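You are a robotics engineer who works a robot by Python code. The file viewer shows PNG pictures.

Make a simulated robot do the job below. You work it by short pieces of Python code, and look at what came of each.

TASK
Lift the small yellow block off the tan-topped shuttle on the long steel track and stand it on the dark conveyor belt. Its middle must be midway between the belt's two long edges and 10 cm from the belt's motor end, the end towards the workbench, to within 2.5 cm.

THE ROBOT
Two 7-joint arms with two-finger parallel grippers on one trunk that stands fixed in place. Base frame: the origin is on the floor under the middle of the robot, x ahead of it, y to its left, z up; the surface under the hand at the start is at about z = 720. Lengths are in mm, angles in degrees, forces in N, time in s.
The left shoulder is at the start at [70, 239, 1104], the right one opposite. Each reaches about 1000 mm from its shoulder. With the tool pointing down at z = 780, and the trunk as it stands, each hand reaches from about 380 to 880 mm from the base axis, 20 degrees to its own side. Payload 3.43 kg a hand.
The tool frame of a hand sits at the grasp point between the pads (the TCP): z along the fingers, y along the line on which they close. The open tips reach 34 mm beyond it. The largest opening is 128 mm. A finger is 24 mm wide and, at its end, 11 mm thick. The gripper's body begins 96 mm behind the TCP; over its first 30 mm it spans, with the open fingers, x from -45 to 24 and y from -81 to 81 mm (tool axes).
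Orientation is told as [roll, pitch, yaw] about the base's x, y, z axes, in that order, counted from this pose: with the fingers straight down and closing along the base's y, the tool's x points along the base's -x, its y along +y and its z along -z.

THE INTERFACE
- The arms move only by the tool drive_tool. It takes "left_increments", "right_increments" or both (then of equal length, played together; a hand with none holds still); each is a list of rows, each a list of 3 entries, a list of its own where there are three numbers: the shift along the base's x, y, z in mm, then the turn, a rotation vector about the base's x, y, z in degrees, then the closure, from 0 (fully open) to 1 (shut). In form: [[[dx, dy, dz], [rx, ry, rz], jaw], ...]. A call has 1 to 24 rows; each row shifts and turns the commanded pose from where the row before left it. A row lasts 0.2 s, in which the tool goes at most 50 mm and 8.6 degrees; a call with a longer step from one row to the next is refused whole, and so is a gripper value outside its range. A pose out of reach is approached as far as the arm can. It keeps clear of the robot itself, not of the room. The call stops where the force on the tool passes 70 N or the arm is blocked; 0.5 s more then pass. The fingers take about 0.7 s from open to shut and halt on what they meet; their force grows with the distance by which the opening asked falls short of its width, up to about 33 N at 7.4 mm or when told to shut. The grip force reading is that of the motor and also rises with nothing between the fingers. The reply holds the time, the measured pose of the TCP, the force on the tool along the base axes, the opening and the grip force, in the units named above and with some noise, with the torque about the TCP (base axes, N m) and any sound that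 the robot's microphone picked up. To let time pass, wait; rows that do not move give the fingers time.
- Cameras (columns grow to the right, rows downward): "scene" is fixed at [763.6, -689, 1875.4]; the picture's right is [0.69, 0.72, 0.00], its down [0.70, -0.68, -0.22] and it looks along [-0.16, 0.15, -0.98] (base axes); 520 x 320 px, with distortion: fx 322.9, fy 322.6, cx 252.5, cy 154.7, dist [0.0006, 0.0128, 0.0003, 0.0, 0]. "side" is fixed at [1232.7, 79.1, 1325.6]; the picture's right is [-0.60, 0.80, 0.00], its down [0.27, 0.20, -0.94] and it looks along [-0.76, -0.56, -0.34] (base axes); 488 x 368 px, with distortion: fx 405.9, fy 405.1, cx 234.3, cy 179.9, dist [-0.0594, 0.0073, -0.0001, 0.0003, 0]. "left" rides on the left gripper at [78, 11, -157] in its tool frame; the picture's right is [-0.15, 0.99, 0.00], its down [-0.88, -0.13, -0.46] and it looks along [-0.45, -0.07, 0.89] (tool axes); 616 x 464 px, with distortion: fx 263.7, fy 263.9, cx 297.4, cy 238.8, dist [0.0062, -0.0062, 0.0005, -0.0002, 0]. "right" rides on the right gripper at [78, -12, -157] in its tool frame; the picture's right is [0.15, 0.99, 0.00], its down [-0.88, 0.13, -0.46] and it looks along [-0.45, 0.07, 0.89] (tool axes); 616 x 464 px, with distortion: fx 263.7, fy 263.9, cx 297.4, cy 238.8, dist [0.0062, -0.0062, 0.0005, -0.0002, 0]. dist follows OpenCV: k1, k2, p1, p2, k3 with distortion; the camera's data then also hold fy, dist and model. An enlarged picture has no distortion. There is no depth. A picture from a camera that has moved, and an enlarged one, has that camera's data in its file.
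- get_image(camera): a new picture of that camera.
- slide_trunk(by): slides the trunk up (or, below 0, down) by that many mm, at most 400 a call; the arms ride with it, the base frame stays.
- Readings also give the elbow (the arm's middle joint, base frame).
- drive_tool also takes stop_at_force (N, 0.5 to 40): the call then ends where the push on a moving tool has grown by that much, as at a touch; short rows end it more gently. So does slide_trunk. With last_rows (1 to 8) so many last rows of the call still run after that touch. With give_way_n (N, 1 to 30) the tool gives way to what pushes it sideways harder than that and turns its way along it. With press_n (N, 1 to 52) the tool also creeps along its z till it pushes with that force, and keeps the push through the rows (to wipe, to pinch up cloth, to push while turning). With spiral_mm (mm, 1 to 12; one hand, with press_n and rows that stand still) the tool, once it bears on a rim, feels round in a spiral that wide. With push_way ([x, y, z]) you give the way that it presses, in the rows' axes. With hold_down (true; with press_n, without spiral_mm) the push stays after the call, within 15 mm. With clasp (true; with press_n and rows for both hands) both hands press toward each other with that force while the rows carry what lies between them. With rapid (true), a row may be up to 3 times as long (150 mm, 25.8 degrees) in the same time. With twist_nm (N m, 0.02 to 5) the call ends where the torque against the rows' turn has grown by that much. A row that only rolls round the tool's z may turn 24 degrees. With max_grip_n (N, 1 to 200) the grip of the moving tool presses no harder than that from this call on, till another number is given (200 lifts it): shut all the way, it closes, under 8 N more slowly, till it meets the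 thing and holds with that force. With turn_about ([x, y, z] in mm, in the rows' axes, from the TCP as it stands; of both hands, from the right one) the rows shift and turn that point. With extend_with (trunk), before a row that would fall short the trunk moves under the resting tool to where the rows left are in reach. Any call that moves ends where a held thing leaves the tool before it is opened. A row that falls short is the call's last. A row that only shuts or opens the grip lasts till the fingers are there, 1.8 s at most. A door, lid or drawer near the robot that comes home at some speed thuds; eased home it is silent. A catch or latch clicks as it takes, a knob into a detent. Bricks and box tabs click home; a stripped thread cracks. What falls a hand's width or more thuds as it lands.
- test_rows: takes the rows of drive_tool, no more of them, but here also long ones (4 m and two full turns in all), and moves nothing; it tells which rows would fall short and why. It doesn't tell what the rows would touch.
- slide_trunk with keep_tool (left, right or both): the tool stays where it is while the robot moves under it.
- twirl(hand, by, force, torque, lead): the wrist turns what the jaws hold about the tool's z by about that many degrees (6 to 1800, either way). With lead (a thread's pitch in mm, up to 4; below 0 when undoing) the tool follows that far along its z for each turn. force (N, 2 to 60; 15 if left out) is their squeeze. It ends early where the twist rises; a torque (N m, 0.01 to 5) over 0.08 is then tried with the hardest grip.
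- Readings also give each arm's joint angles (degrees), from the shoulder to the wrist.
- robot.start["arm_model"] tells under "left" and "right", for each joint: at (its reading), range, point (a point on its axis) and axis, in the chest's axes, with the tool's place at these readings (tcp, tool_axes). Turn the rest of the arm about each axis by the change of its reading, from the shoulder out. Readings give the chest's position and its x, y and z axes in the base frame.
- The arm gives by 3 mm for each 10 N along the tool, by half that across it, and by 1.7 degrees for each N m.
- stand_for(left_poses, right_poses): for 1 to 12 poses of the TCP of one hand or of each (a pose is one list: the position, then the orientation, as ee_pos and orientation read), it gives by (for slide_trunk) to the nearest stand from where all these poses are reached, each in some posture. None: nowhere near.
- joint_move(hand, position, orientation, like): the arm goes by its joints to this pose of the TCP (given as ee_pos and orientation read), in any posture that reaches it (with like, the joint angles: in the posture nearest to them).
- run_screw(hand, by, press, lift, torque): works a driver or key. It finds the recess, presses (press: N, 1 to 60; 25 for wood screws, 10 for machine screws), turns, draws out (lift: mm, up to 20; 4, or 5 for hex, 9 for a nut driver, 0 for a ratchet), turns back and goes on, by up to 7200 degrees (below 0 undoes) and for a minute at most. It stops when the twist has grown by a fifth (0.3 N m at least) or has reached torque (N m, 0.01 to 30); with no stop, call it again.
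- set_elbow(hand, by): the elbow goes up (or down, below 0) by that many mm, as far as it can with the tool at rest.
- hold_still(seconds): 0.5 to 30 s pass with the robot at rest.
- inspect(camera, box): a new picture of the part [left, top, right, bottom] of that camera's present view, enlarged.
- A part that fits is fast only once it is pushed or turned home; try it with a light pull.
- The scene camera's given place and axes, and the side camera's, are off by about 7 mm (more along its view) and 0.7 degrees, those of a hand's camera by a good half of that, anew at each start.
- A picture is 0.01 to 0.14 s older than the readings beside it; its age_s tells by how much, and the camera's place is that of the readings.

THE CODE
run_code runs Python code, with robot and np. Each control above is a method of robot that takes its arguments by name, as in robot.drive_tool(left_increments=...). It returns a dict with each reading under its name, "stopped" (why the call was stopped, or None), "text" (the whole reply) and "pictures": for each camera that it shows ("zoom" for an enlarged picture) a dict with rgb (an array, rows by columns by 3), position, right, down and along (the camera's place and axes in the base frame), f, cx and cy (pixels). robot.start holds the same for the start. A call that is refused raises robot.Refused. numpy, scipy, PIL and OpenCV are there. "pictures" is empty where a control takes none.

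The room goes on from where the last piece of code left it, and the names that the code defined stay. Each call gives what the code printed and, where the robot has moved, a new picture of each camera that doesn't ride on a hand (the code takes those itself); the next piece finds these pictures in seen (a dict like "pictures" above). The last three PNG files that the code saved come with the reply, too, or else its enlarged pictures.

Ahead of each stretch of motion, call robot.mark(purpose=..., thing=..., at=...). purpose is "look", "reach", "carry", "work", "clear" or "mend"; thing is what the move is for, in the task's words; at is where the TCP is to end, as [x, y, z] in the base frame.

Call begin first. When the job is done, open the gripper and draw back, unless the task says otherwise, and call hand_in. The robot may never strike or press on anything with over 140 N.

Request:
begin()

```text
The code runs in /workdir/runs/start0.
time: 0.0
left_ee_pos: [601.7, -23.8, 1025.9]
left_orientation: [0.0, 0.1, 0.0]
left_force: [-0.3, -0.4, -0.1]
left_ft_torque: [0.04, -0.02, -0.01]
left_grip_width: 127.9
left_grasp_force: 0.0
left_joint angles: [98.4, 10.5, -77.1, 85.3, -82.8, 104.9, -103.3]
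left_elbow: [493.9, 288.4, 1173.6]
right_ee_pos: [212.4, -666.3, 1014.7]
right_orientation: [-0.1, 0.1, 0.0]
right_force: [-0.7, 0.0, 0.1]
right_ft_torque: [0.0, 0.0, 0.0]
right_grip_width: 128.0
right_grasp_force: 0.1
right_joint angles: [131.7, 16.6, 86.9, 114.9, 55.9, 66.2, 54.7]
right_elbow: [369.8, -393.2, 1370.6]
trunk travel left (down, up): [-584.0, 356.0]
chest position: [3.6, -2.4, 1104.1]
chest axes: [[1.0, 0.0, -0.0038], [0.0, 1.0, 0.0016], [0.0038, -0.0016, 1.0]]
at 0 s; pictures: scene, side
```

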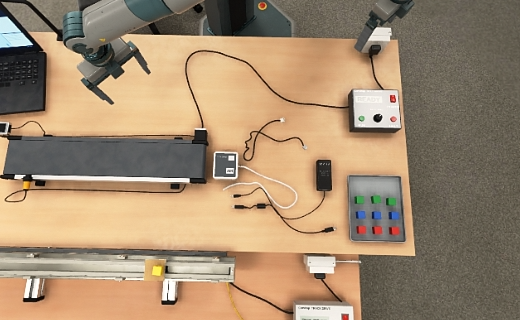

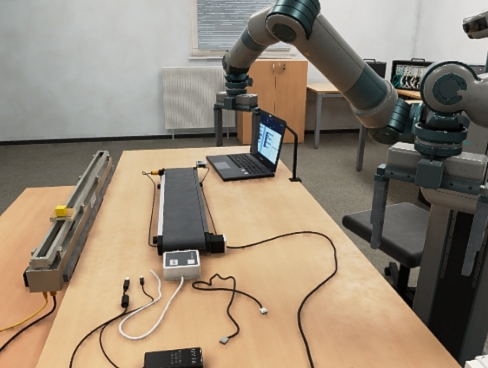

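```python
from PIL import Image
import cv2, json
print(robot.start.keys())
for k,p in robot.start['pictures'].items():
    print(k,{a:(b if a!='rgb' else b.shape) for a,b in p.items()})
def save(p,name,s=1):
    im=Image.fromarray(np.asarray(p['rgb']).astype(np.uint8))
    if s!=1: im=im.resize((int(im.width*s),int(im.height*s)),Image.LANCZOS)
    im.save(name)
P0=robot.start['pictures']
save(P0['scene'],'a.png',3)
L0=robot.get_image(camera='left')['pictures']['left']
R0=robot.get_image(camera='right')['pictures']['right']
save(L0,'l.png',1.5);save(R0,'r.png',1.5)
for p in (L0,R0): print({a:(b if a!='rgb' else b.shape) for a,b in p.items()})
print(robot.start['arm_model'])
```

```text
dict_keys(['stopped', 'text', 'time', 'left_ee_pos', 'left_orientation', 'left_force', 'left_ft_torque', 'left_grip_width', 'left_grasp_force', 'left_joint angles', 'left_elbow', 'right_ee_pos', 'right_orientation', 'right_force', 'right_ft_torque', 'right_grip_width', 'right_grasp_force', 'right_joint angles', 'right_elbow', 'trunk travel left (down, up)', 'chest position', 'chest axes', 'pictures', 'arm_model'])
scene {'position': array([ 763.6, -689. , 1875.4]), 'right': array([0.6923, 0.7216, 0.    ]), 'down': array([ 0.7044, -0.6758, -0.2172]), 'along': array([-0.1567,  0.1504, -0.9761]), 'f': 322.9, 'cx': 252.5, 'cy': 154.7, 'fy': 322.6, 'dist': array([0.0006, 0.0128, 0.0003, 0.    , 0.    ]), 'model': 'radial', 'age_s': 0.085, 'rgb': (320, 520, 3)}
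right {'position': array([ 134. , -679.4, 1171.5]), 'right': array([-0.1468,  0.9891,  0.001 ]), 'down': array([0.8807, 0.1302, 0.4555]), 'along': array([ 0.4504,  0.0678, -0.8902]), 'f': 263.7, 'cx': 297.4, 'cy': 238.8, 'fy': 263.9, 'dist': array([ 0.0062, -0.0062,  0.0005, -0.0002,  0.    ]), 'model': 'radial', 'age_s': 0.092, 'rgb': (464, 616, 3)}
left {'position': array([ 523.2,  -11.1, 1182.7]), 'right': array([1.465e-01, 9.893e-01, 8.000e-04]), 'down': array([ 0.8809, -0.1308,  0.4549]), 'along': array([ 0.4501, -0.066 , -0.8905]), 'f': 263.7, 'cx': 297.4, 'cy': 238.8, 'fy': 263.9, 'dist': array([ 0.0062, -0.0062,  0.0005, -0.0002,  0.    ]), 'model': 'radial', 'age_s': 0.075, 'rgb': (464, 616, 3)}
side {'position': array([1232.7,   79.1, 1325.6]), 'right': array([-0.5953,  0.8035,  0.    ]), 'down': array([ 0.2741,  0.2031, -0.94  ]), 'along': array([-0.7553, -0.5596, -0.3411]), 'f': 405.9, 'cx': 234.3, 'cy': 179.9, 'fy': 405.1, 'dist': array([-0.0594,  0.0073, -0.0001,  0.0003,  0.    ]), 'model': 'radial', 'age_s': 0.094, 'rgb': (368, 488, 3)}
{'position': array([ 523.2,  -11.1, 1182.7]), 'right': array([1.465e-01, 9.893e-01, 8.000e-04]), 'down': array([ 0.8809, -0.1308,  0.4549]), 'along': array([ 0.4501, -0.066 , -0.8905]), 'f': 263.7, 'cx': 297.4, 'cy': 238.8, 'fy': 263.9, 'dist': array([ 0.0062, -0.0062,  0.0005, -0.0002,  0.    ]), 'model': 'radial', 'age_s': 0.075, 'rgb': (464, 616, 3)}
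{'position': array([ 134. , -679.4, 1171.5]), 'right': array([-0.1468,  0.9891,  0.001 ]), 'down': array([0.8807, 0.1302, 0.4555]), 'along': array([ 0.4504,  0.0678, -0.8902]), 'f': 263.7, 'cx': 297.4, 'cy': 238.8, 'fy': 263.9, 'dist': array([ 0.0062, -0.0062,  0.0005, -0.0002,  0.    ]), 'model': 'radial', 'age_s': 0.092, 'rgb': (464, 616, 3)}
{'left': {'at': [98.43, 10.49, -77.07, 85.29, -82.8, 104.92, -103.31], 'range': [[-66.0, 170.0], [-23.0, 147.0], [-147.0, 147.0], [2.0, 144.0], [-164.0, 164.0], [-115.0, 115.0], [-172.0, 172.0]], 'point': [[65.8, 165.0, 0.4], [65.8, 241.2, 0.2], [190.7, 264.6, 19.2], [486.8, 288.0, 71.6], [541.9, 195.2, 103.8], [592.5, -19.9, 163.5], [592.8, -20.0, 108.5]], 'axis': [[0.0, -1.0, 0.0016], [-0.1504, 0.0016, 0.9886], [-0.9721, -0.1822, -0.1476], [0.1869, -0.2215, -0.9571], [-0.2211, 0.9398, -0.2606], [0.9731, 0.2305, 0.0057], [-0.0063, 0.0019, 1.0]], 'slides': [False, False, False, False, False, False, False], 'tcp': [594.0, -20.3, -72.5], 'tool_axes': [[-1.0, -0.0002, -0.0063], [-0.0002, 1.0, -0.0019], [0.0063, -0.0019, -1.0]]}, 'right': {'at': [131.66, 16.64, 86.91, 114.88, 55.94, 66.24, 54.72], 'range': [[-66.0, 170.0], [-23.0, 147.0], [-147.0, 147.0], [2.0, 144.0], [-164.0, 164.0], [-115.0, 115.0], [-172.0, 172.0]], 'point': [[65.8, -161.6, 0.9], [65.8, -237.7, 1.0], [157.4, -274.4, 83.2], [363.2, -391.2, 270.3], [324.3, -493.4, 243.6], [203.9, -664.6, 151.0], [204.3, -664.7, 96.0]], 'axis': [[0.0, -1.0, 0.0016], [0.6675, -0.0012, -0.7446], [0.7134, -0.2854, 0.64], [0.6551, -0.0528, -0.7537], [-0.5259, -0.7481, -0.4047], [0.8163, -0.5776, 0.0068], [0.0067, -0.0023, -1.0]], 'slides': [False, False, False, False, False, False, False], 'tcp': [205.5, -665.1, -85.0], 'tool_axes': [[-1.0, 0.0, -0.0067], [0.0, 1.0, -0.0023], [0.0067, -0.0023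, -1.0]]}}
at 0 s; pictures: a.png, l.png, r.png
```

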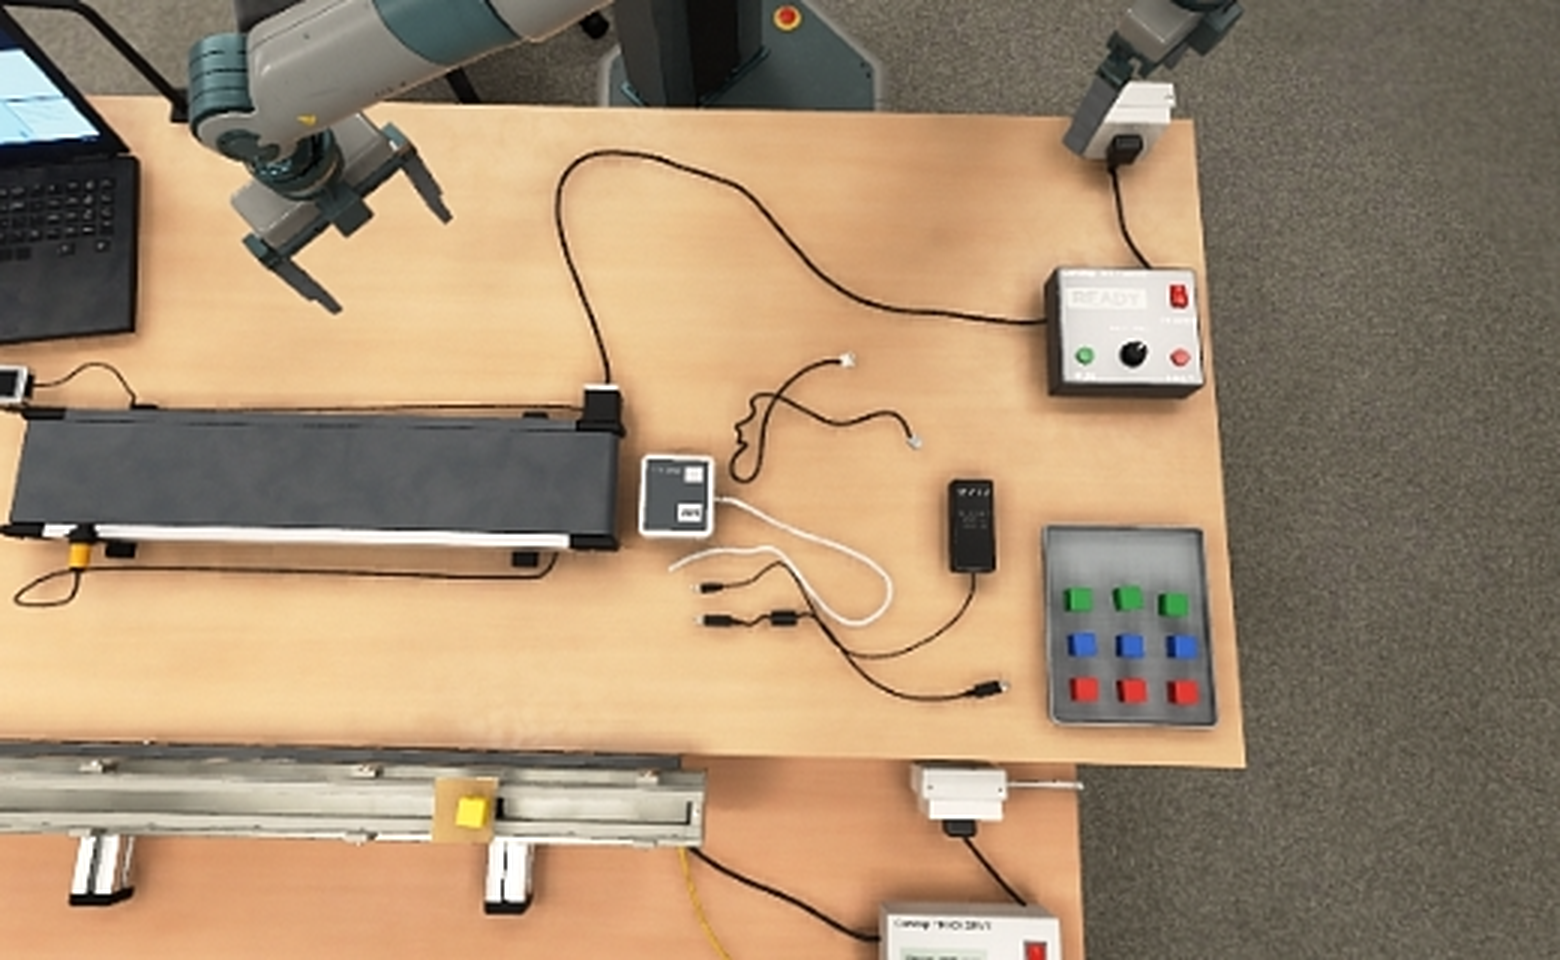

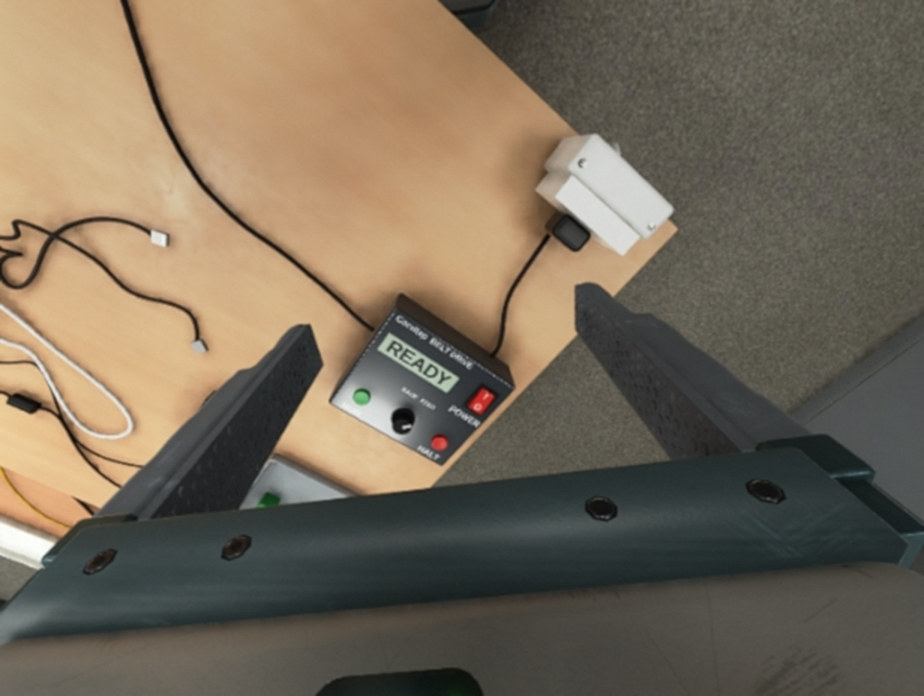

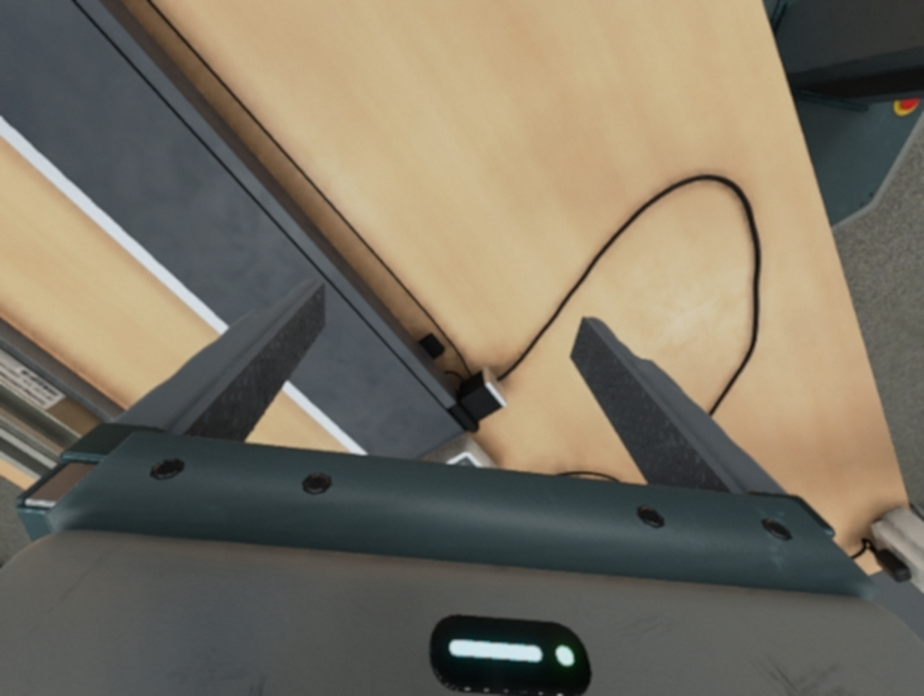

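```python
def insp(cam,box,name):
    r=robot.inspect(camera=cam,box=box)
    p=r['pictures']['zoom']; save(p,name)
    print(name,{a:(b if a!='rgb' else b.shape) for a,b in p.items()})
    return p
Zs1=insp('scene',[127,245,187,295],'z1.png')
Zd1=insp('side',[35,188,95,238],'z2.png')
save(P0['side'],'b.png',3)
```

```text
z1.png {'position': array([ 763.6, -689. , 1875.4]), 'right': array([0.6923, 0.7216, 0.    ]), 'down': array([ 0.7044, -0.6758, -0.2172]), 'along': array([-0.1567,  0.1504, -0.9761]), 'f': 2072.4, 'cx': 872.1, 'cy': -579.4, 'age_s': 0.085, 'rgb': (321, 520, 3)}
z2.png {'position': array([1232.7,   79.1, 1325.6]), 'right': array([-0.5953,  0.8035,  0.    ]), 'down': array([ 0.2741,  0.2031, -0.94  ]), 'along': array([-0.7553, -0.5596, -0.3411]), 'f': 2963.4, 'cx': 1495.6, 'cy': -59.8, 'age_s': 0.094, 'rgb': (372, 488, 3)}
at 0 s; pictures: z1.png, z2.png, b.png
```

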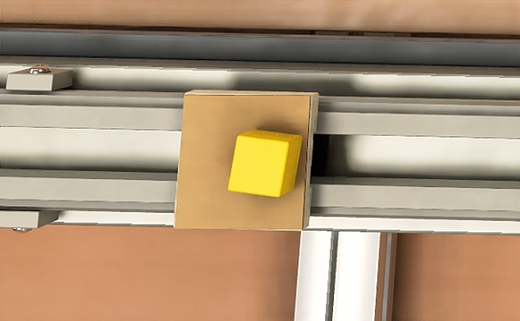

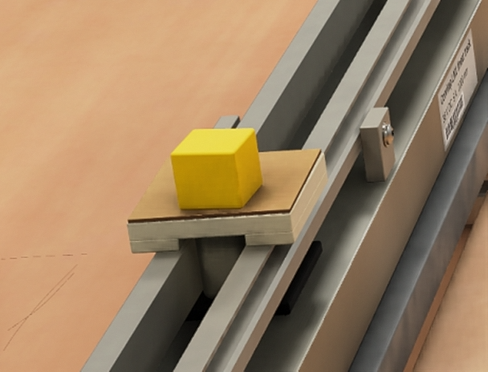

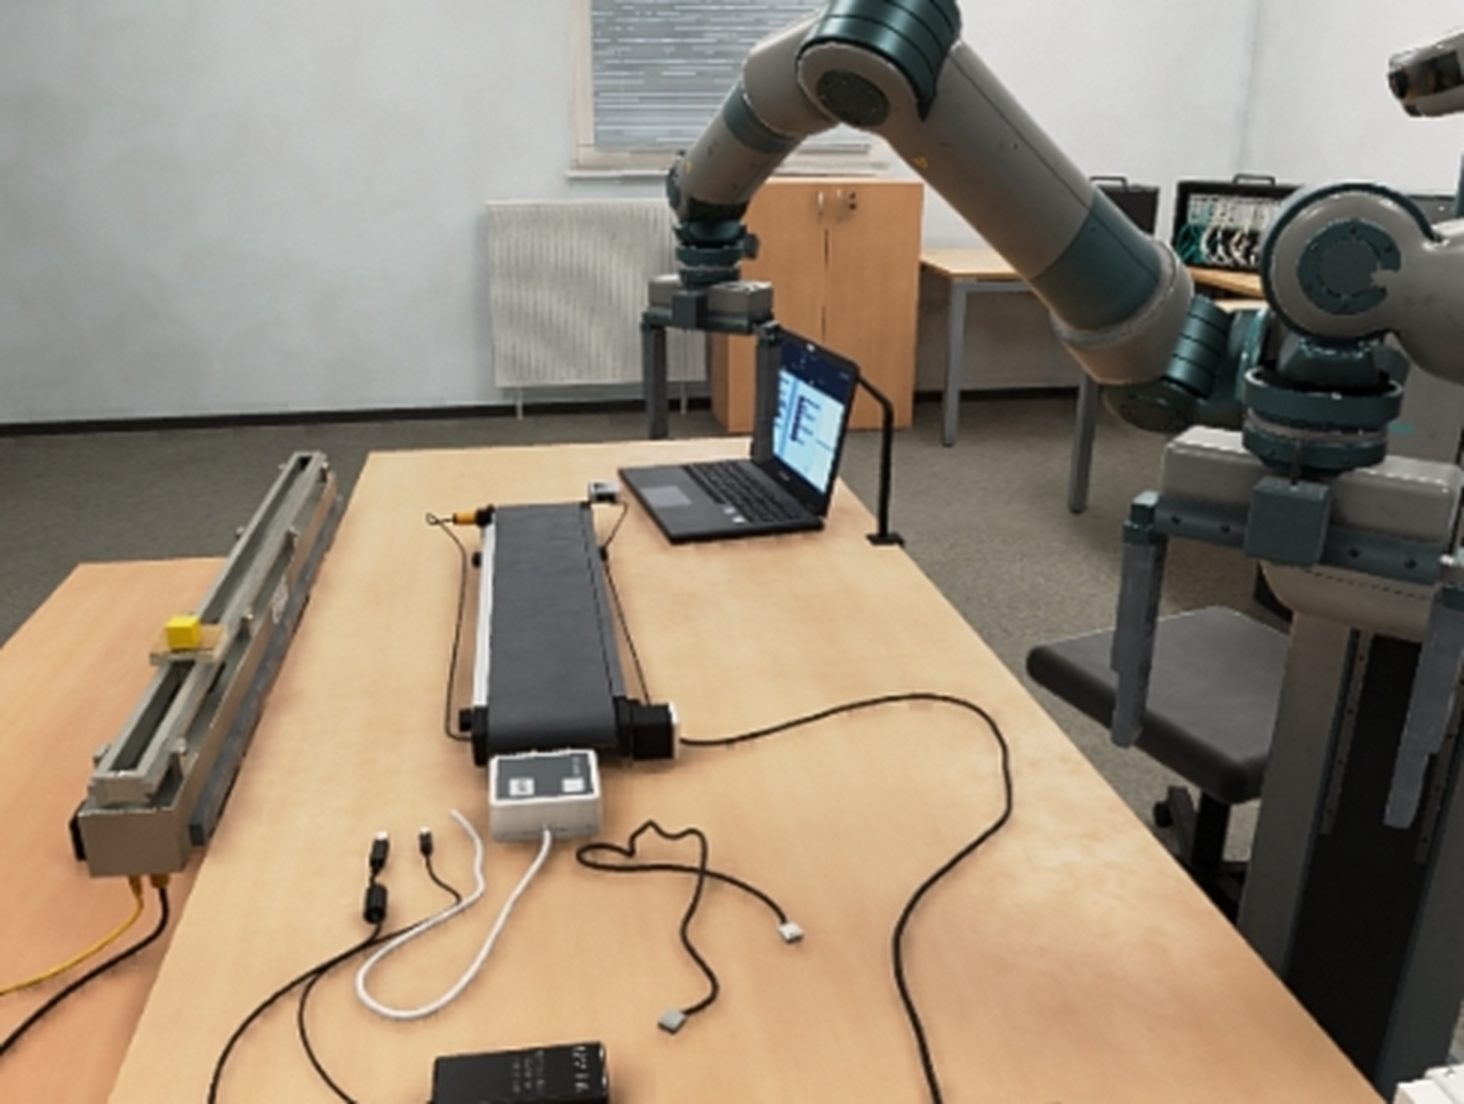

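```python
Zs2=insp('scene',[155,120,245,195],'z1.png')
Zd2=insp('side',[145,215,235,285],'z2.png')
Zs3=insp('scene',[0,115,100,205],'z3.png')
```

```text
z1.png {'position': array([ 763.6, -689. , 1875.4]), 'right': array([0.6923, 0.7216, 0.    ]), 'down': array([ 0.7044, -0.6758, -0.2172]), 'along': array([-0.1567,  0.1504, -0.9761]), 'f': 1380.1, 'cx': 484.3, 'cy': 148.5, 'age_s': 0.085, 'rgb': (321, 520, 3)}
z2.png {'position': array([1232.7,   79.1, 1325.6]), 'right': array([-0.5953,  0.8035,  0.    ]), 'down': array([ 0.2741,  0.2031, -0.94  ]), 'along': array([-0.7553, -0.5596, -0.3411]), 'f': 2133.3, 'cx': 478.4, 'cy': -184.9, 'age_s': 0.094, 'rgb': (372, 488, 3)}
z3.png {'position': array([ 763.6, -689. , 1875.4]), 'right': array([0.6923, 0.7216, 0.    ]), 'down': array([ 0.7044, -0.6758, -0.2172]), 'along': array([-0.1567,  0.1504, -0.9761]), 'f': 1151.5, 'cx': 956.7, 'cy': 141.6, 'age_s': 0.085, 'rgb': (321, 520, 3)}
at 0 s; pictures: z1.png, z2.png, z3.png
```

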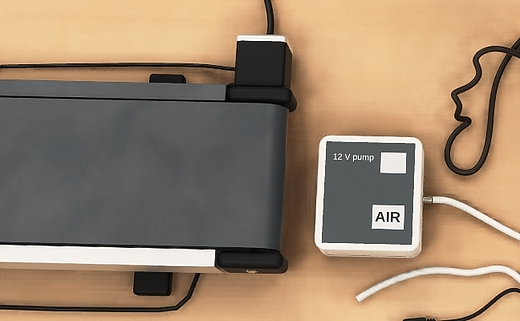

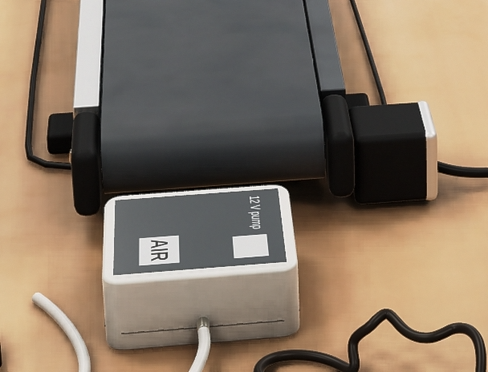

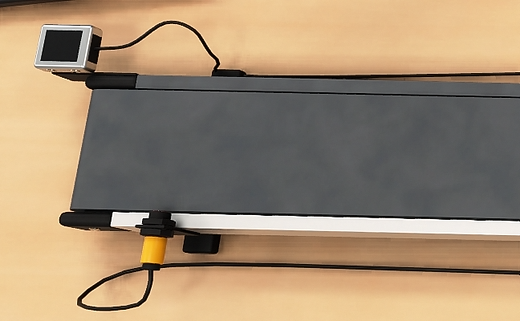

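```python
def ray(p,u,v):
    fx=p['f'];fy=p.get('fy',fx)
    if 'dist' in p:
        K=np.array([[fx,0,p['cx']],[0,fy,p['cy']],[0,0,1.]])
        x,y=cv2.undistortPoints(np.array([[[u,v]]],float),K,np.array(p['dist'],float))[0,0]
    else: x=(u-p['cx'])/fx;y=(v-p['cy'])/fy
    d=np.array(p['right'])*x+np.array(p['down'])*y+np.array(p['along'])
    return np.array(p['position'],float),d/np.linalg.norm(d)
def onz(p,u,v,z):
    o,d=ray(p,u,v);return o+d*(z-o[2])/d[2]
def tri(*obs):
    A=np.zeros((3,3));b=np.zeros(3);rs=[]
    for p,u,v in obs:
        o,d=ray(p,u,v);M=np.eye(3)-np.outer(d,d);A+=M;b+=M@o;rs.append((o,M))
    X=np.linalg.solve(A,b)
    return X.round(1),[round(float(np.linalg.norm(M@(X-o))),1) for o,M in rs]
def proj(p,X):
    d=np.array(X,float)-p['position'];c=np.array([d@p['right'],d@p['down'],d@p['along']])
    fx=p['f'];fy=p.get('fy',fx)
    K=np.array([[fx,0,p['cx']],[0,fy,p['cy']],[0,0,1.]])
    return cv2.projectPoints(c.reshape(1,1,3),np.zeros(3),np.zeros(3),K,np.array(p.get('dist',np.zeros(5)),float))[0].ravel()
def crop(p,box,s,name):
    im=Image.fromarray(np.asarray(p['rgb']).astype(np.uint8)).crop(box)
    im.resize((im.width*s,im.height*s),Image.BICUBIC).save(name)
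crop(Zs1,(160,80,330,240),5,'c1.png');crop(Zd1,(120,110,330,260),5,'c2.png')
# block top corners
for a,b in [((238,134),(256,128)),((290,141),(235,154)),((280,196),(171,154)),((228,190),(194,128))]:
    print(tri((Zs1,*a),(Zd1,*b)))
print('shuttle')
for a,b in [((185,95),(321,149)),((311,96),(290,212)),((302,229),(128,219))]:
    print(tri((Zs1,*a),(Zd1,*b)))
print('belt rail ends')
print(tri((Zs2,215,250),(Zd2,100,107)),tri((Zs2,215,266),(Zd2,75,107)),tri((Zs2,226,85),(Zd2,344,89)),tri((Zs2,225,100),(Zd2,320,91)))
print('pump',tri((Zs2,393,163),(Zd2,251,245)),tri((Zs2,388,217),(Zd2,159,250)))
S=P0['scene'];D=P0['side']
print('plug',tri((S,847/3-.33,359/3-.33),(D,791/3-.33,932/3-.33)),tri((S,913/3-.33,440/3-.33),(D,671/3-.33,1021/3-.33)))
print(onz(L0,160/1.5,239/1.5,724),onz(L0,199/1.5,346/1.5,724))
print(onz(S,847/3-.33,359/3-.33,724),onz(S,913/3-.33,440/3-.33,724))
print(onz(D,791/3-.33,932/3-.33,724),onz(D,671/3-.33,1021/3-.33,724))
```

```text
(array([ 640.5, -987.8,  841.1]), [1.1, 1.1])
(array([ 659.8, -972.1,  840.6]), [1.0, 1.0])
(array([ 675.6, -991.4,  841.1]), [1.1, 1.1])
(array([  656.4, -1007.2,   841.6]), [0.9, 0.9])
shuttle
(array([  605.5, -1002.2,   815.4]), [1.1, 1.1])
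(array([ 648.3, -958.2,  814.6]), [1.0, 1.0])
(array([  692.4, -1000.9,   816.2]), [1.2, 1.2])
belt rail ends
(array([ 493.8, -734.3,  758.9]), [0.3, 0.3]) (array([ 504.2, -743.1,  760.7]), [0.6, 0.6]) (array([ 396.3, -635.8,  760.3]), [0.7, 0.7]) (array([ 405.8, -645.3,  760.2]), [1.1, 1.1])
pump (array([ 539. , -579. ,  747.7]), [0.3, 0.3]) (array([ 569.8, -613.4,  747.6]), [0.7, 0.7])
plug (array([ 556.1, -335.1,  711.1]), [1.6, 1.6]) (array([ 688. , -350.6,  709. ]), [2.6, 2.6])
[ 558.5247224  -341.74990352  724.        ] [ 691.19182692 -355.14088058  724.        ]
[ 557.2500908  -337.85135867  724.        ] [ 687.02225574 -353.21294139  724.        ]
[ 571.88869353 -327.04120873  724.        ] [ 703.74222101 -341.35428558  724.        ]
at 0 s; pictures: c1.png, c2.png
```

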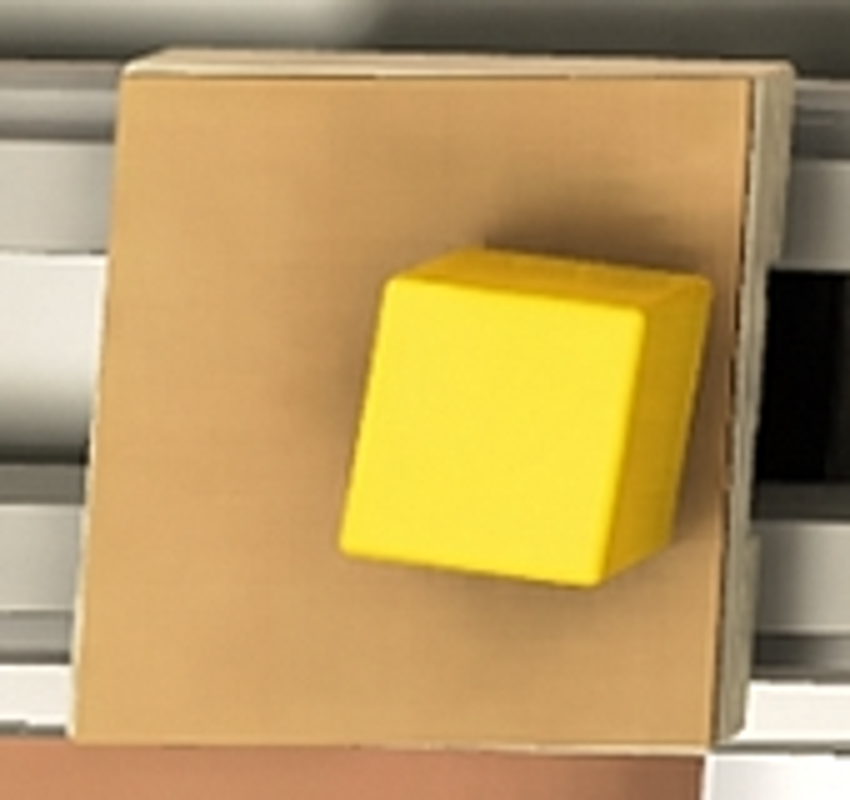

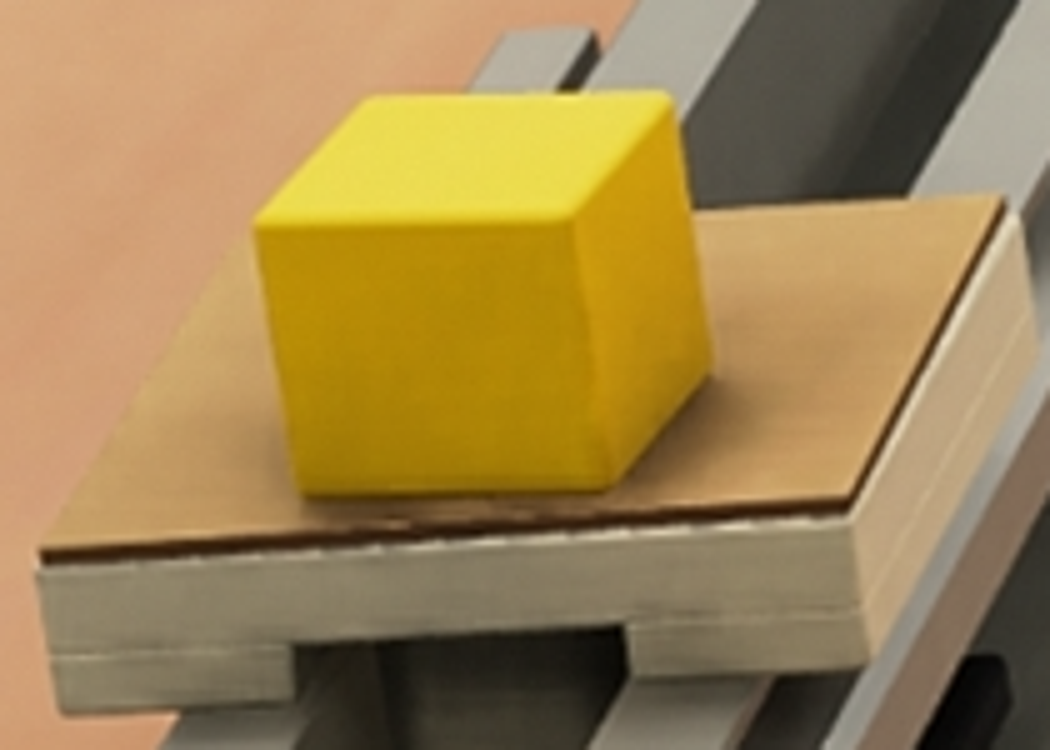

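```python
Zs4=insp('scene',[285,275,365,320],'z1.png')
from scipy.spatial.transform import Rotation as Rot
R_base=np.diag([-1.,1,-1])
def R_from_rpy(o): return Rot.from_euler('xyz',o,degrees=True).as_matrix()@R_base
def rpy_from_R(R): return Rot.from_matrix(R@R_base.T).as_euler('xyz',degrees=True)
for t in [0,30,45,50,55,60,65,70,80,90]:
    o=[0,-t,-50.7];R=R_from_rpy(o)
    for back in (0,18):
        p=np.array([658,-990,840.])-back*R[:,2]
        try:
            r=robot.stand_for(right_poses=[[*map(float,p),*o]])
            print(t,back,R[:,2].round(2),r['text'])
        except robot.Refused as e: print(t,e)
```

```text
z1.png {'position': array([ 763.6, -689. , 1875.4]), 'right': array([0.6923, 0.7216, 0.    ]), 'down': array([ 0.7044, -0.6758, -0.2172]), 'along': array([-0.1567,  0.1504, -0.9761]), 'f': 2101.3, 'cx': -211.3, 'cy': -756.8, 'age_s': 0.085, 'rgb': (321, 520, 3)}
0 0 [ 0.  0. -1.] by: None
0 18 [ 0.  0. -1.] by: None
30 0 [ 0.32 -0.39 -0.87] by: None
30 18 [ 0.32 -0.39 -0.87] by: None
45 0 [ 0.45 -0.55 -0.71] by: None
45 18 [ 0.45 -0.55 -0.71] by: None
50 0 [ 0.49 -0.59 -0.64] by: None
50 18 [ 0.49 -0.59 -0.64] by: None
55 0 [ 0.52 -0.63 -0.57] by: None
55 18 [ 0.52 -0.63 -0.57] by: None
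60 0 [ 0.55 -0.67 -0.5 ] by: None
60 18 [ 0.55 -0.67 -0.5 ] by: None
65 0 [ 0.57 -0.7  -0.42] by: None
65 18 [ 0.57 -0.7  -0.42] by: -100.0
70 0 [ 0.6  -0.73 -0.34] by: None
70 18 [ 0.6  -0.73 -0.34] by: -100.0
80 0 [ 0.62 -0.76 -0.17] by: -200.0
80 18 [ 0.62 -0.76 -0.17] by: -200.0
90 0 [ 0.63 -0.77 -0.  ] by: -200.0
90 18 [ 0.63 -0.77 -0.  ] by: -200.0
at 0 s; pictures: scene, side, z1.png
```

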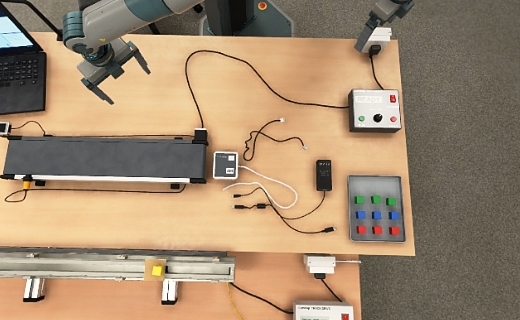

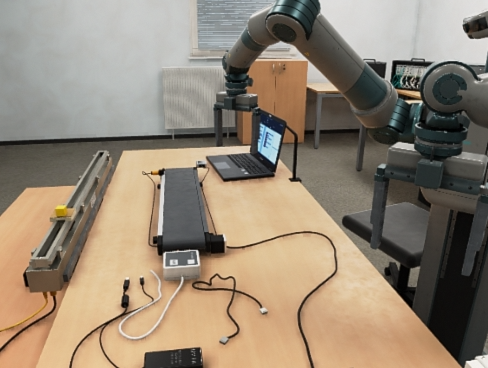

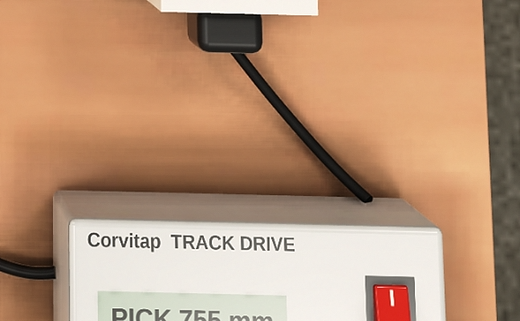

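```python
def insp(cam,box,name=None,s=2):
    r=robot.inspect(camera=cam,box=box)
    p=r['pictures']['zoom']
    if name: save(p,name,s)
    return p
Zs5=insp('scene',[75,35,165,110],'z1.png')
Zd5=insp('side',[195,90,285,160],'z2.png')
Zr5=insp('right',[260,205,360,320],'z3.png')
st=robot.start
for h in ('left','right'):
    p=np.array(st[h+'_ee_pos']);R=R_from_rpy(st[h+'_orientation'])
    for sy in (-1,1):
        X=p+R@np.array([0,sy*68,34])
        print(h,X.round(1),proj(Zs5,X)*2,proj(Zd5,X)*2,proj(S,X),proj(D,X))
```

```text
left [601.6 -91.8 991.9] [2551.37324744  104.1733444 ] [1916.71474505 1617.5865486 ] [357.8625102   47.15818734] [374.16326196 241.96087644]
left [601.6  44.2 991.9] [2804.33681387 -131.1608763 ] [2870.64541988 1894.37884327] [387.60444212  19.51799896] [460.84421935 266.77190176]
right [ 212.3 -734.4  980.8] [450.75377653 550.76588873] [279.77512908 569.68231954] [111.97684542  99.37625916] [220.35237033 143.49535863]
right [ 212.3 -598.4  980.6] [754.53070733 300.36152782] [640.59184864 640.75122823] [147.56854972  70.11277808] [254.49389209 150.20253487]
at 0 s; pictures: z1.png, z2.png, z3.png
```

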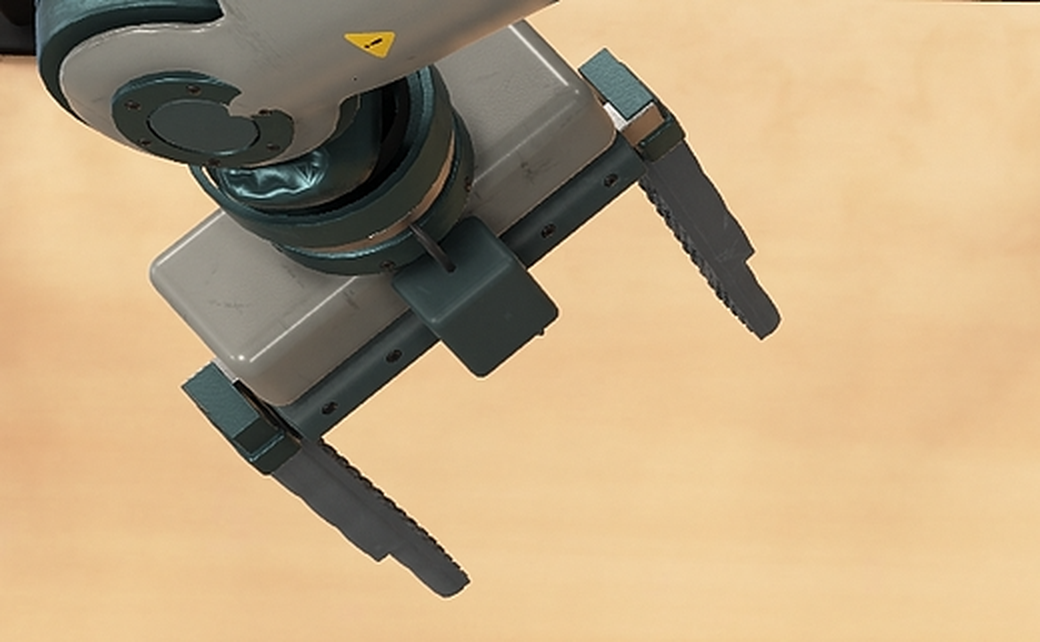

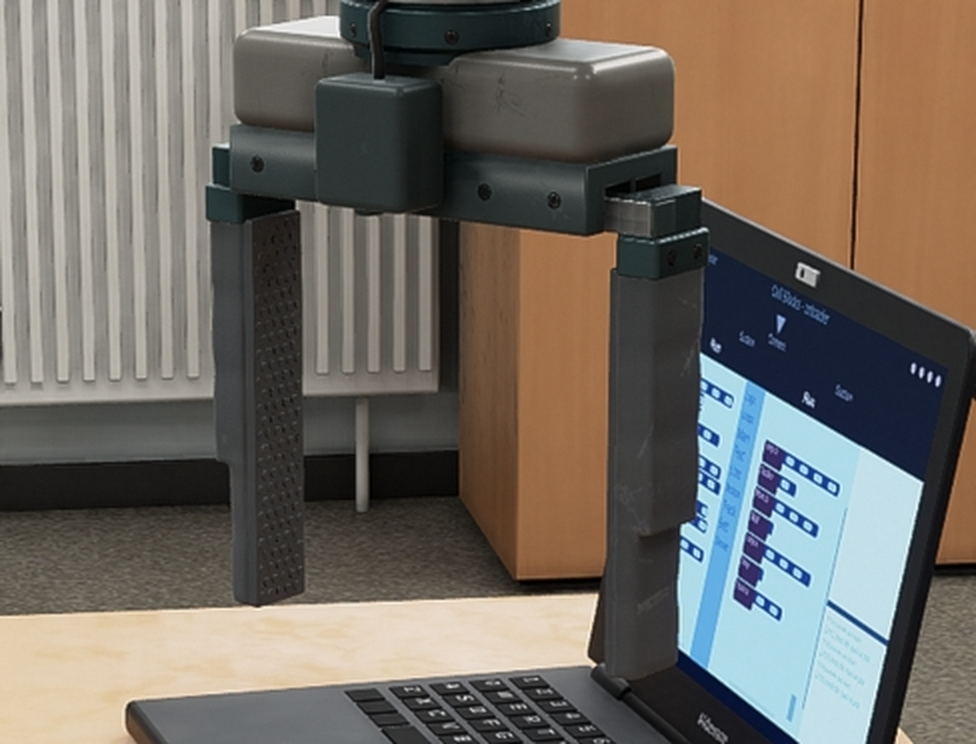

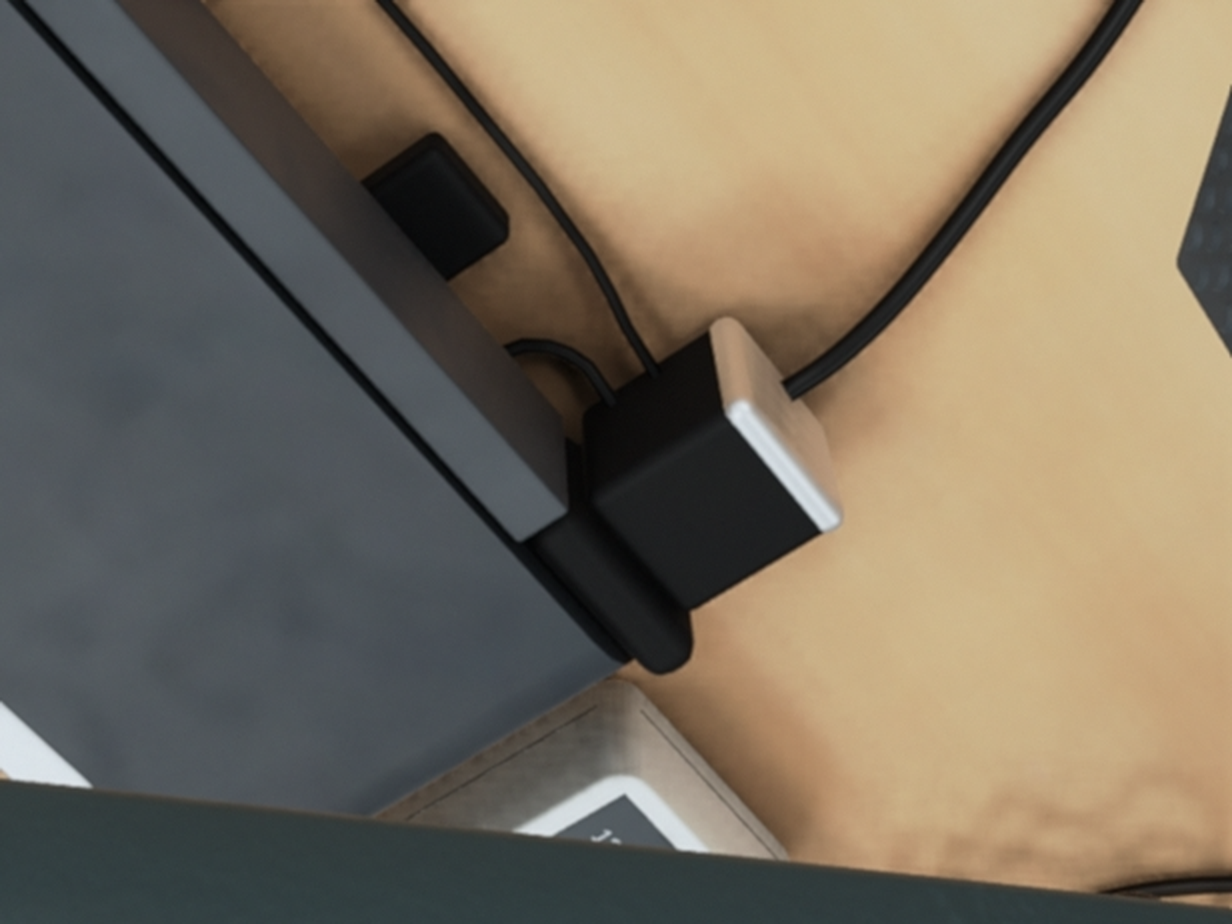

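```python
from PIL import ImageDraw
Zs6=insp('scene',[340,5,410,65])
Zd6=insp('side',[360,205,480,290])
def overlay(p,pts,name,s=2,box=None):
    im=Image.fromarray(np.asarray(p['rgb']).astype(np.uint8));im=im.resize((im.width*s,im.height*s),Image.BICUBIC)
    d=ImageDraw.Draw(im)
    for i,X in enumerate(pts):
        u,v=(proj(p,X)+.5)*s-.5
        d.ellipse([u-2,v-2,u+2,v+2],fill=(255,0,0)); d.text((u+4,v-4),str(i),fill=(0,255,255))
    if box: im=im.crop([b*s for b in box])
    im.save(name)
def tips(h,st):
    p=np.array(st[h+'_ee_pos']);R=R_from_rpy(st[h+'_orientation']);w=st[h+'_grip_width']/2
    return [p+R@np.array([x,sy*y,34]) for sy in(-1,1) for x in(-12,12) for y in (w,w+11)]
overlay(Zs6,tips('left',st),'z1.png');overlay(Zd6,tips('left',st),'z2.png')
Zl6=insp('left',[210,80,460,320],'z3.png',2)
```

```text
at 0 s; pictures: z1.png, z2.png, z3.png
```

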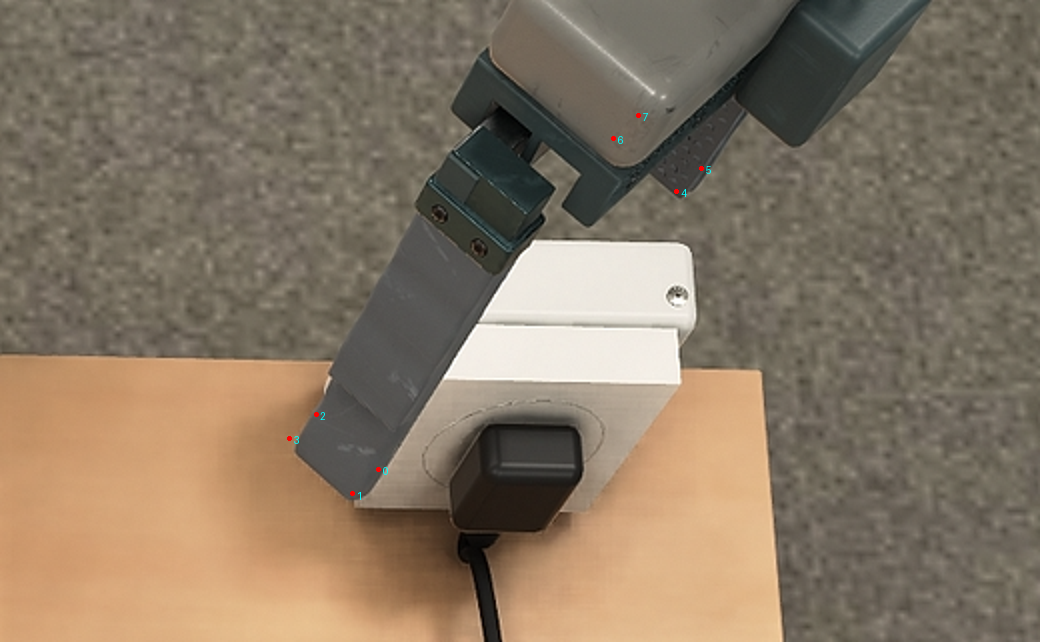

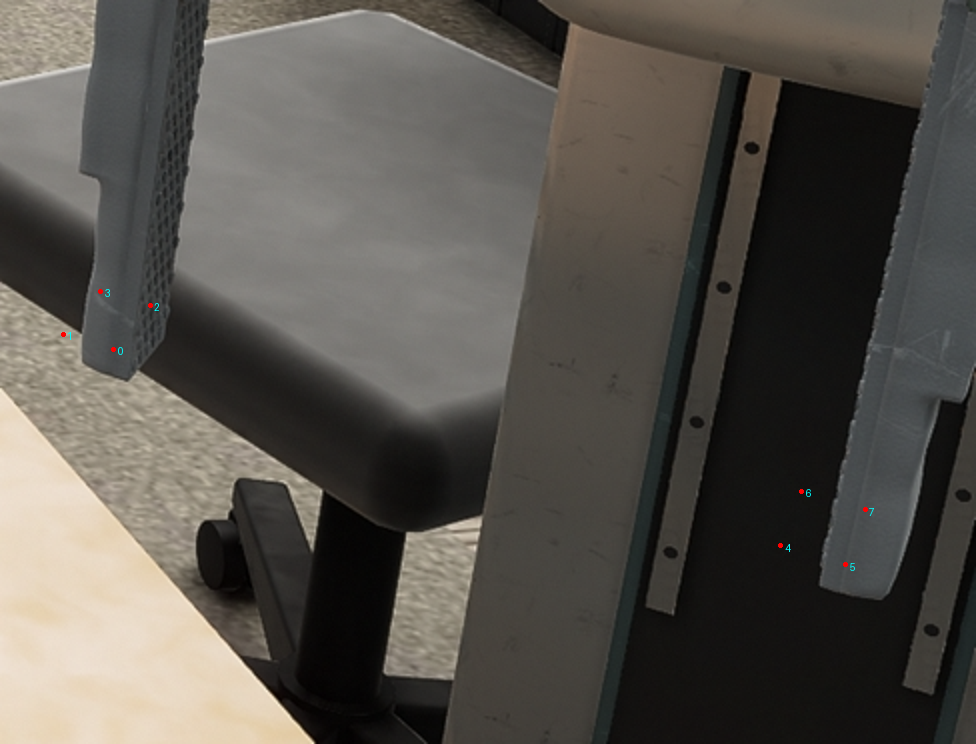

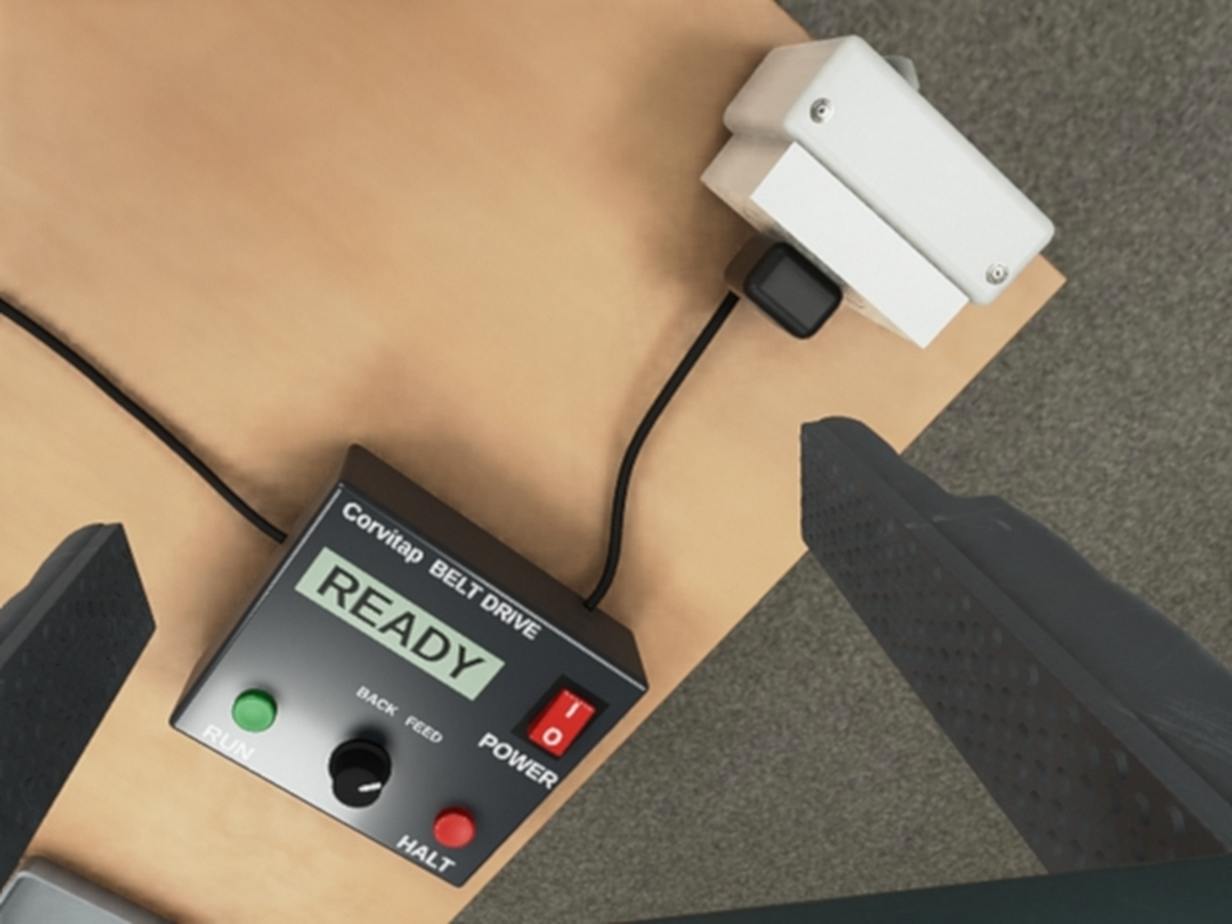

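```python
from scipy.optimize import least_squares
for p in (S,Zs1,Zs2,Zs3,Zs4,Zs5,Zs6): p['cam']='scene'
for p in (D,Zd1,Zd2,Zd5,Zd6): p['cam']='side'
for p in (R0,Zr5): p['cam']='right'
for p in (L0,Zl6): p['cam']='left'
def h(p,u,v,s=2): return (p,(u+.5)/s-.5,(v+.5)/s-.5)
TR=tips('right',st);TL=tips('left',st)
known=[(TR[0],h(Zd5,257,606)),(TR[2],h(Zd5,304,593)),(TR[4],h(Zd5,606,676)),
(TL[0],h(Zd6,130,381)),(TL[2],h(Zd6,165,338)),(TL[4],h(Zd6,819,587)),
(TR[0],h(Zs5,470,582)),(TR[4],h(Zs5,761,339)),
(TL[1],h(Zs6,356,503)),(TL[3],h(Zs6,293,449)),(TL[4],h(Zs6,682,198)),
(TL[2],h(Zl6,121,523)),(TL[0],h(Zl6,157,628)),(TL[6],h(Zl6,801,424)),(TL[4],h(Zl6,802,538)),
(TR[2],h(R0,325,282,1.5)),(TR[0],h(R0,326,323,1.5)),(TR[6],h(R0,583,317,1.5)),(TR[4],h(Zr5,1177,263))]
def c1(u,v): return (Zs1,160+(u+.5)/5-.5,80+(v+.5)/5-.5)
def c2(u,v): return (Zd1,120+(u+.5)/5-.5,110+(v+.5)/5-.5)
feat={'tcorner':[h(Zs6,761,370),h(Zl6,1066,279)],'screw':[h(Zs6,677,295),h(Zl6,997,273)],'sock':[h(Zs6,680,384),h(Zl6,925,347)],
'railNo':[(Zs2,226,85),(Zd2,344,89),h(Zr5,568,512)],'railNi':[(Zs2,225,100),(Zd2,320,91),h(Zr5,519,541)],
'railFi':[(Zs2,215,250),(Zd2,100,107)],'railFo':[(Zs2,215,266),(Zd2,75,107)],
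'pumpc':[(Zs2,327,141),(Zd2,277,188),h(Zr5,626,793)],'pump1':[(Zs2,393,163),(Zd2,251,245)],'pump2':[(Zs2,388,217),(Zd2,159,250)],
'plug1':[h(S,847,359,3),h(D,791,932,3),h(L0,160,239,1.5)],'plug2':[h(S,913,440,3),h(D,671,1021,3),h(L0,199,346,1.5)],
'b0':[c1(386,277),c2(672,92)],'b1':[c1(646,309),c2(574,221)],'b2':[c1(599,588),c2(253,223)],'b3':[c1(338,554),c2(368,95)],
's0':[c1(124,78),c2(1001,196)],'s1':[c1(749,78),c2(848,498)],'s2':[c1(711,748),c2(40,550)]}
cams=['scene','side','left','right']
def corr(p,e):
    q=dict(p);M=np.array([p['right'],p['down'],p['along']]).T
    M2=M@Rot.from_rotvec(np.radians(e[3:])).as_matrix()
    q['position']=p['position']+M@e[:3];q['right'],q['down'],q['along']=M2.T
    return q
def BA():
    global E,F
    names=list(feat)
    x0=np.concatenate([np.zeros(24)]+[tri(*feat[n])[0] for n in names])
    def nrm(ob):
        p,u,v=ob;o,d=ray(p,u,v);M=np.array([p['right'],p['down'],p['along']]).T
        return cams.index(p['cam']),o,M,np.linalg.solve(M,d),p['f']
    K=[(X,nrm(o)) for X,o in known];G=[(i,nrm(o)) for i,n in enumerate(names) for o in feat[n]]
    def res(x):
        e=x[:24].reshape(4,6);Xs=x[24:].reshape(-1,3);r=[]
        Rs=[Rot.from_rotvec(np.radians(a[3:])).as_matrix() for a in e]
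        def one(X,ob,s0):
            c,o,M,d,f=ob;v=Rs[c].T@(M.T@(X-o)-e[c,:3]);L=np.linalg.norm(v)
            return (v-d*L)/np.hypot(s0,L/f*.8)
        for X,ob in K: r+=list(one(X,ob,.8))
        for i,ob in G: r+=list(one(Xs[i],ob,.4))
        r+=list(e[0]/[4,4,7,.4,.4,.4])+list(e[1]/[4,4,7,.4,.4,.4])+list(e[2]/[2.5,2.5,3,.25,.25,.25])+list(e[3]/[2.5,2.5,3,.25,.25,.25])
        return np.array(r)
    s=least_squares(res,x0,loss='soft_l1')
    E=dict(zip(cams,s.x[:24].reshape(4,6)));F=dict(zip(names,s.x[24:].reshape(-1,3)))
    print('rms',np.sqrt(np.mean(s.fun**2)),np.abs(s.fun).max())
    for k in E: print(k,E[k].round(2))
    for k in F: print(k,F[k].round(1))
np.set_printoptions(suppress=True,linewidth=150)
BA()
def C(p): return corr(p,E[p['cam']])
```

```text
rms 0.48229722585626844 3.455506154932303
scene [ 1.34 -3.46  6.3   0.08 -0.02  0.03]
side [-0.26  0.12 13.07  0.41  0.11 -0.05]
left [ 0.66 -0.07 10.37  0.14 -0.15  0.22]
right [-2.05  2.17  4.88 -0.24 -0.13  0.07]
tcorner [635.5 229.9 721.9]
screw [607.4 156.2 816.1]
sock [629.9 134.9 811.7]
railNo [ 397.8 -631.1  773.5]
railNi [ 407.1 -640.6  773.3]
railFi [ 493.3 -728.   771.9]
railFo [ 503.6 -736.6  773.5]
pumpc [ 486.9 -602.4  760.3]
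pump1 [ 537.9 -575.3  760.3]
pump2 [ 568.3 -609.2  760. ]
plug1 [ 558.6 -334.4  726. ]
plug2 [ 688.6 -349.7  723.7]
b0 [ 637.7 -978.4  852. ]
b1 [ 656.3 -962.8  851.4]
b2 [ 672.1 -981.7  851.8]
b3 [ 653.  -997.2  852.2]
s0 [ 603.1 -991.9  827.3]
s1 [ 644.8 -948.7  827.1]
s2 [ 688.5 -990.6  827.2]
at 0 s; pictures: none, as the robot has not moved
```

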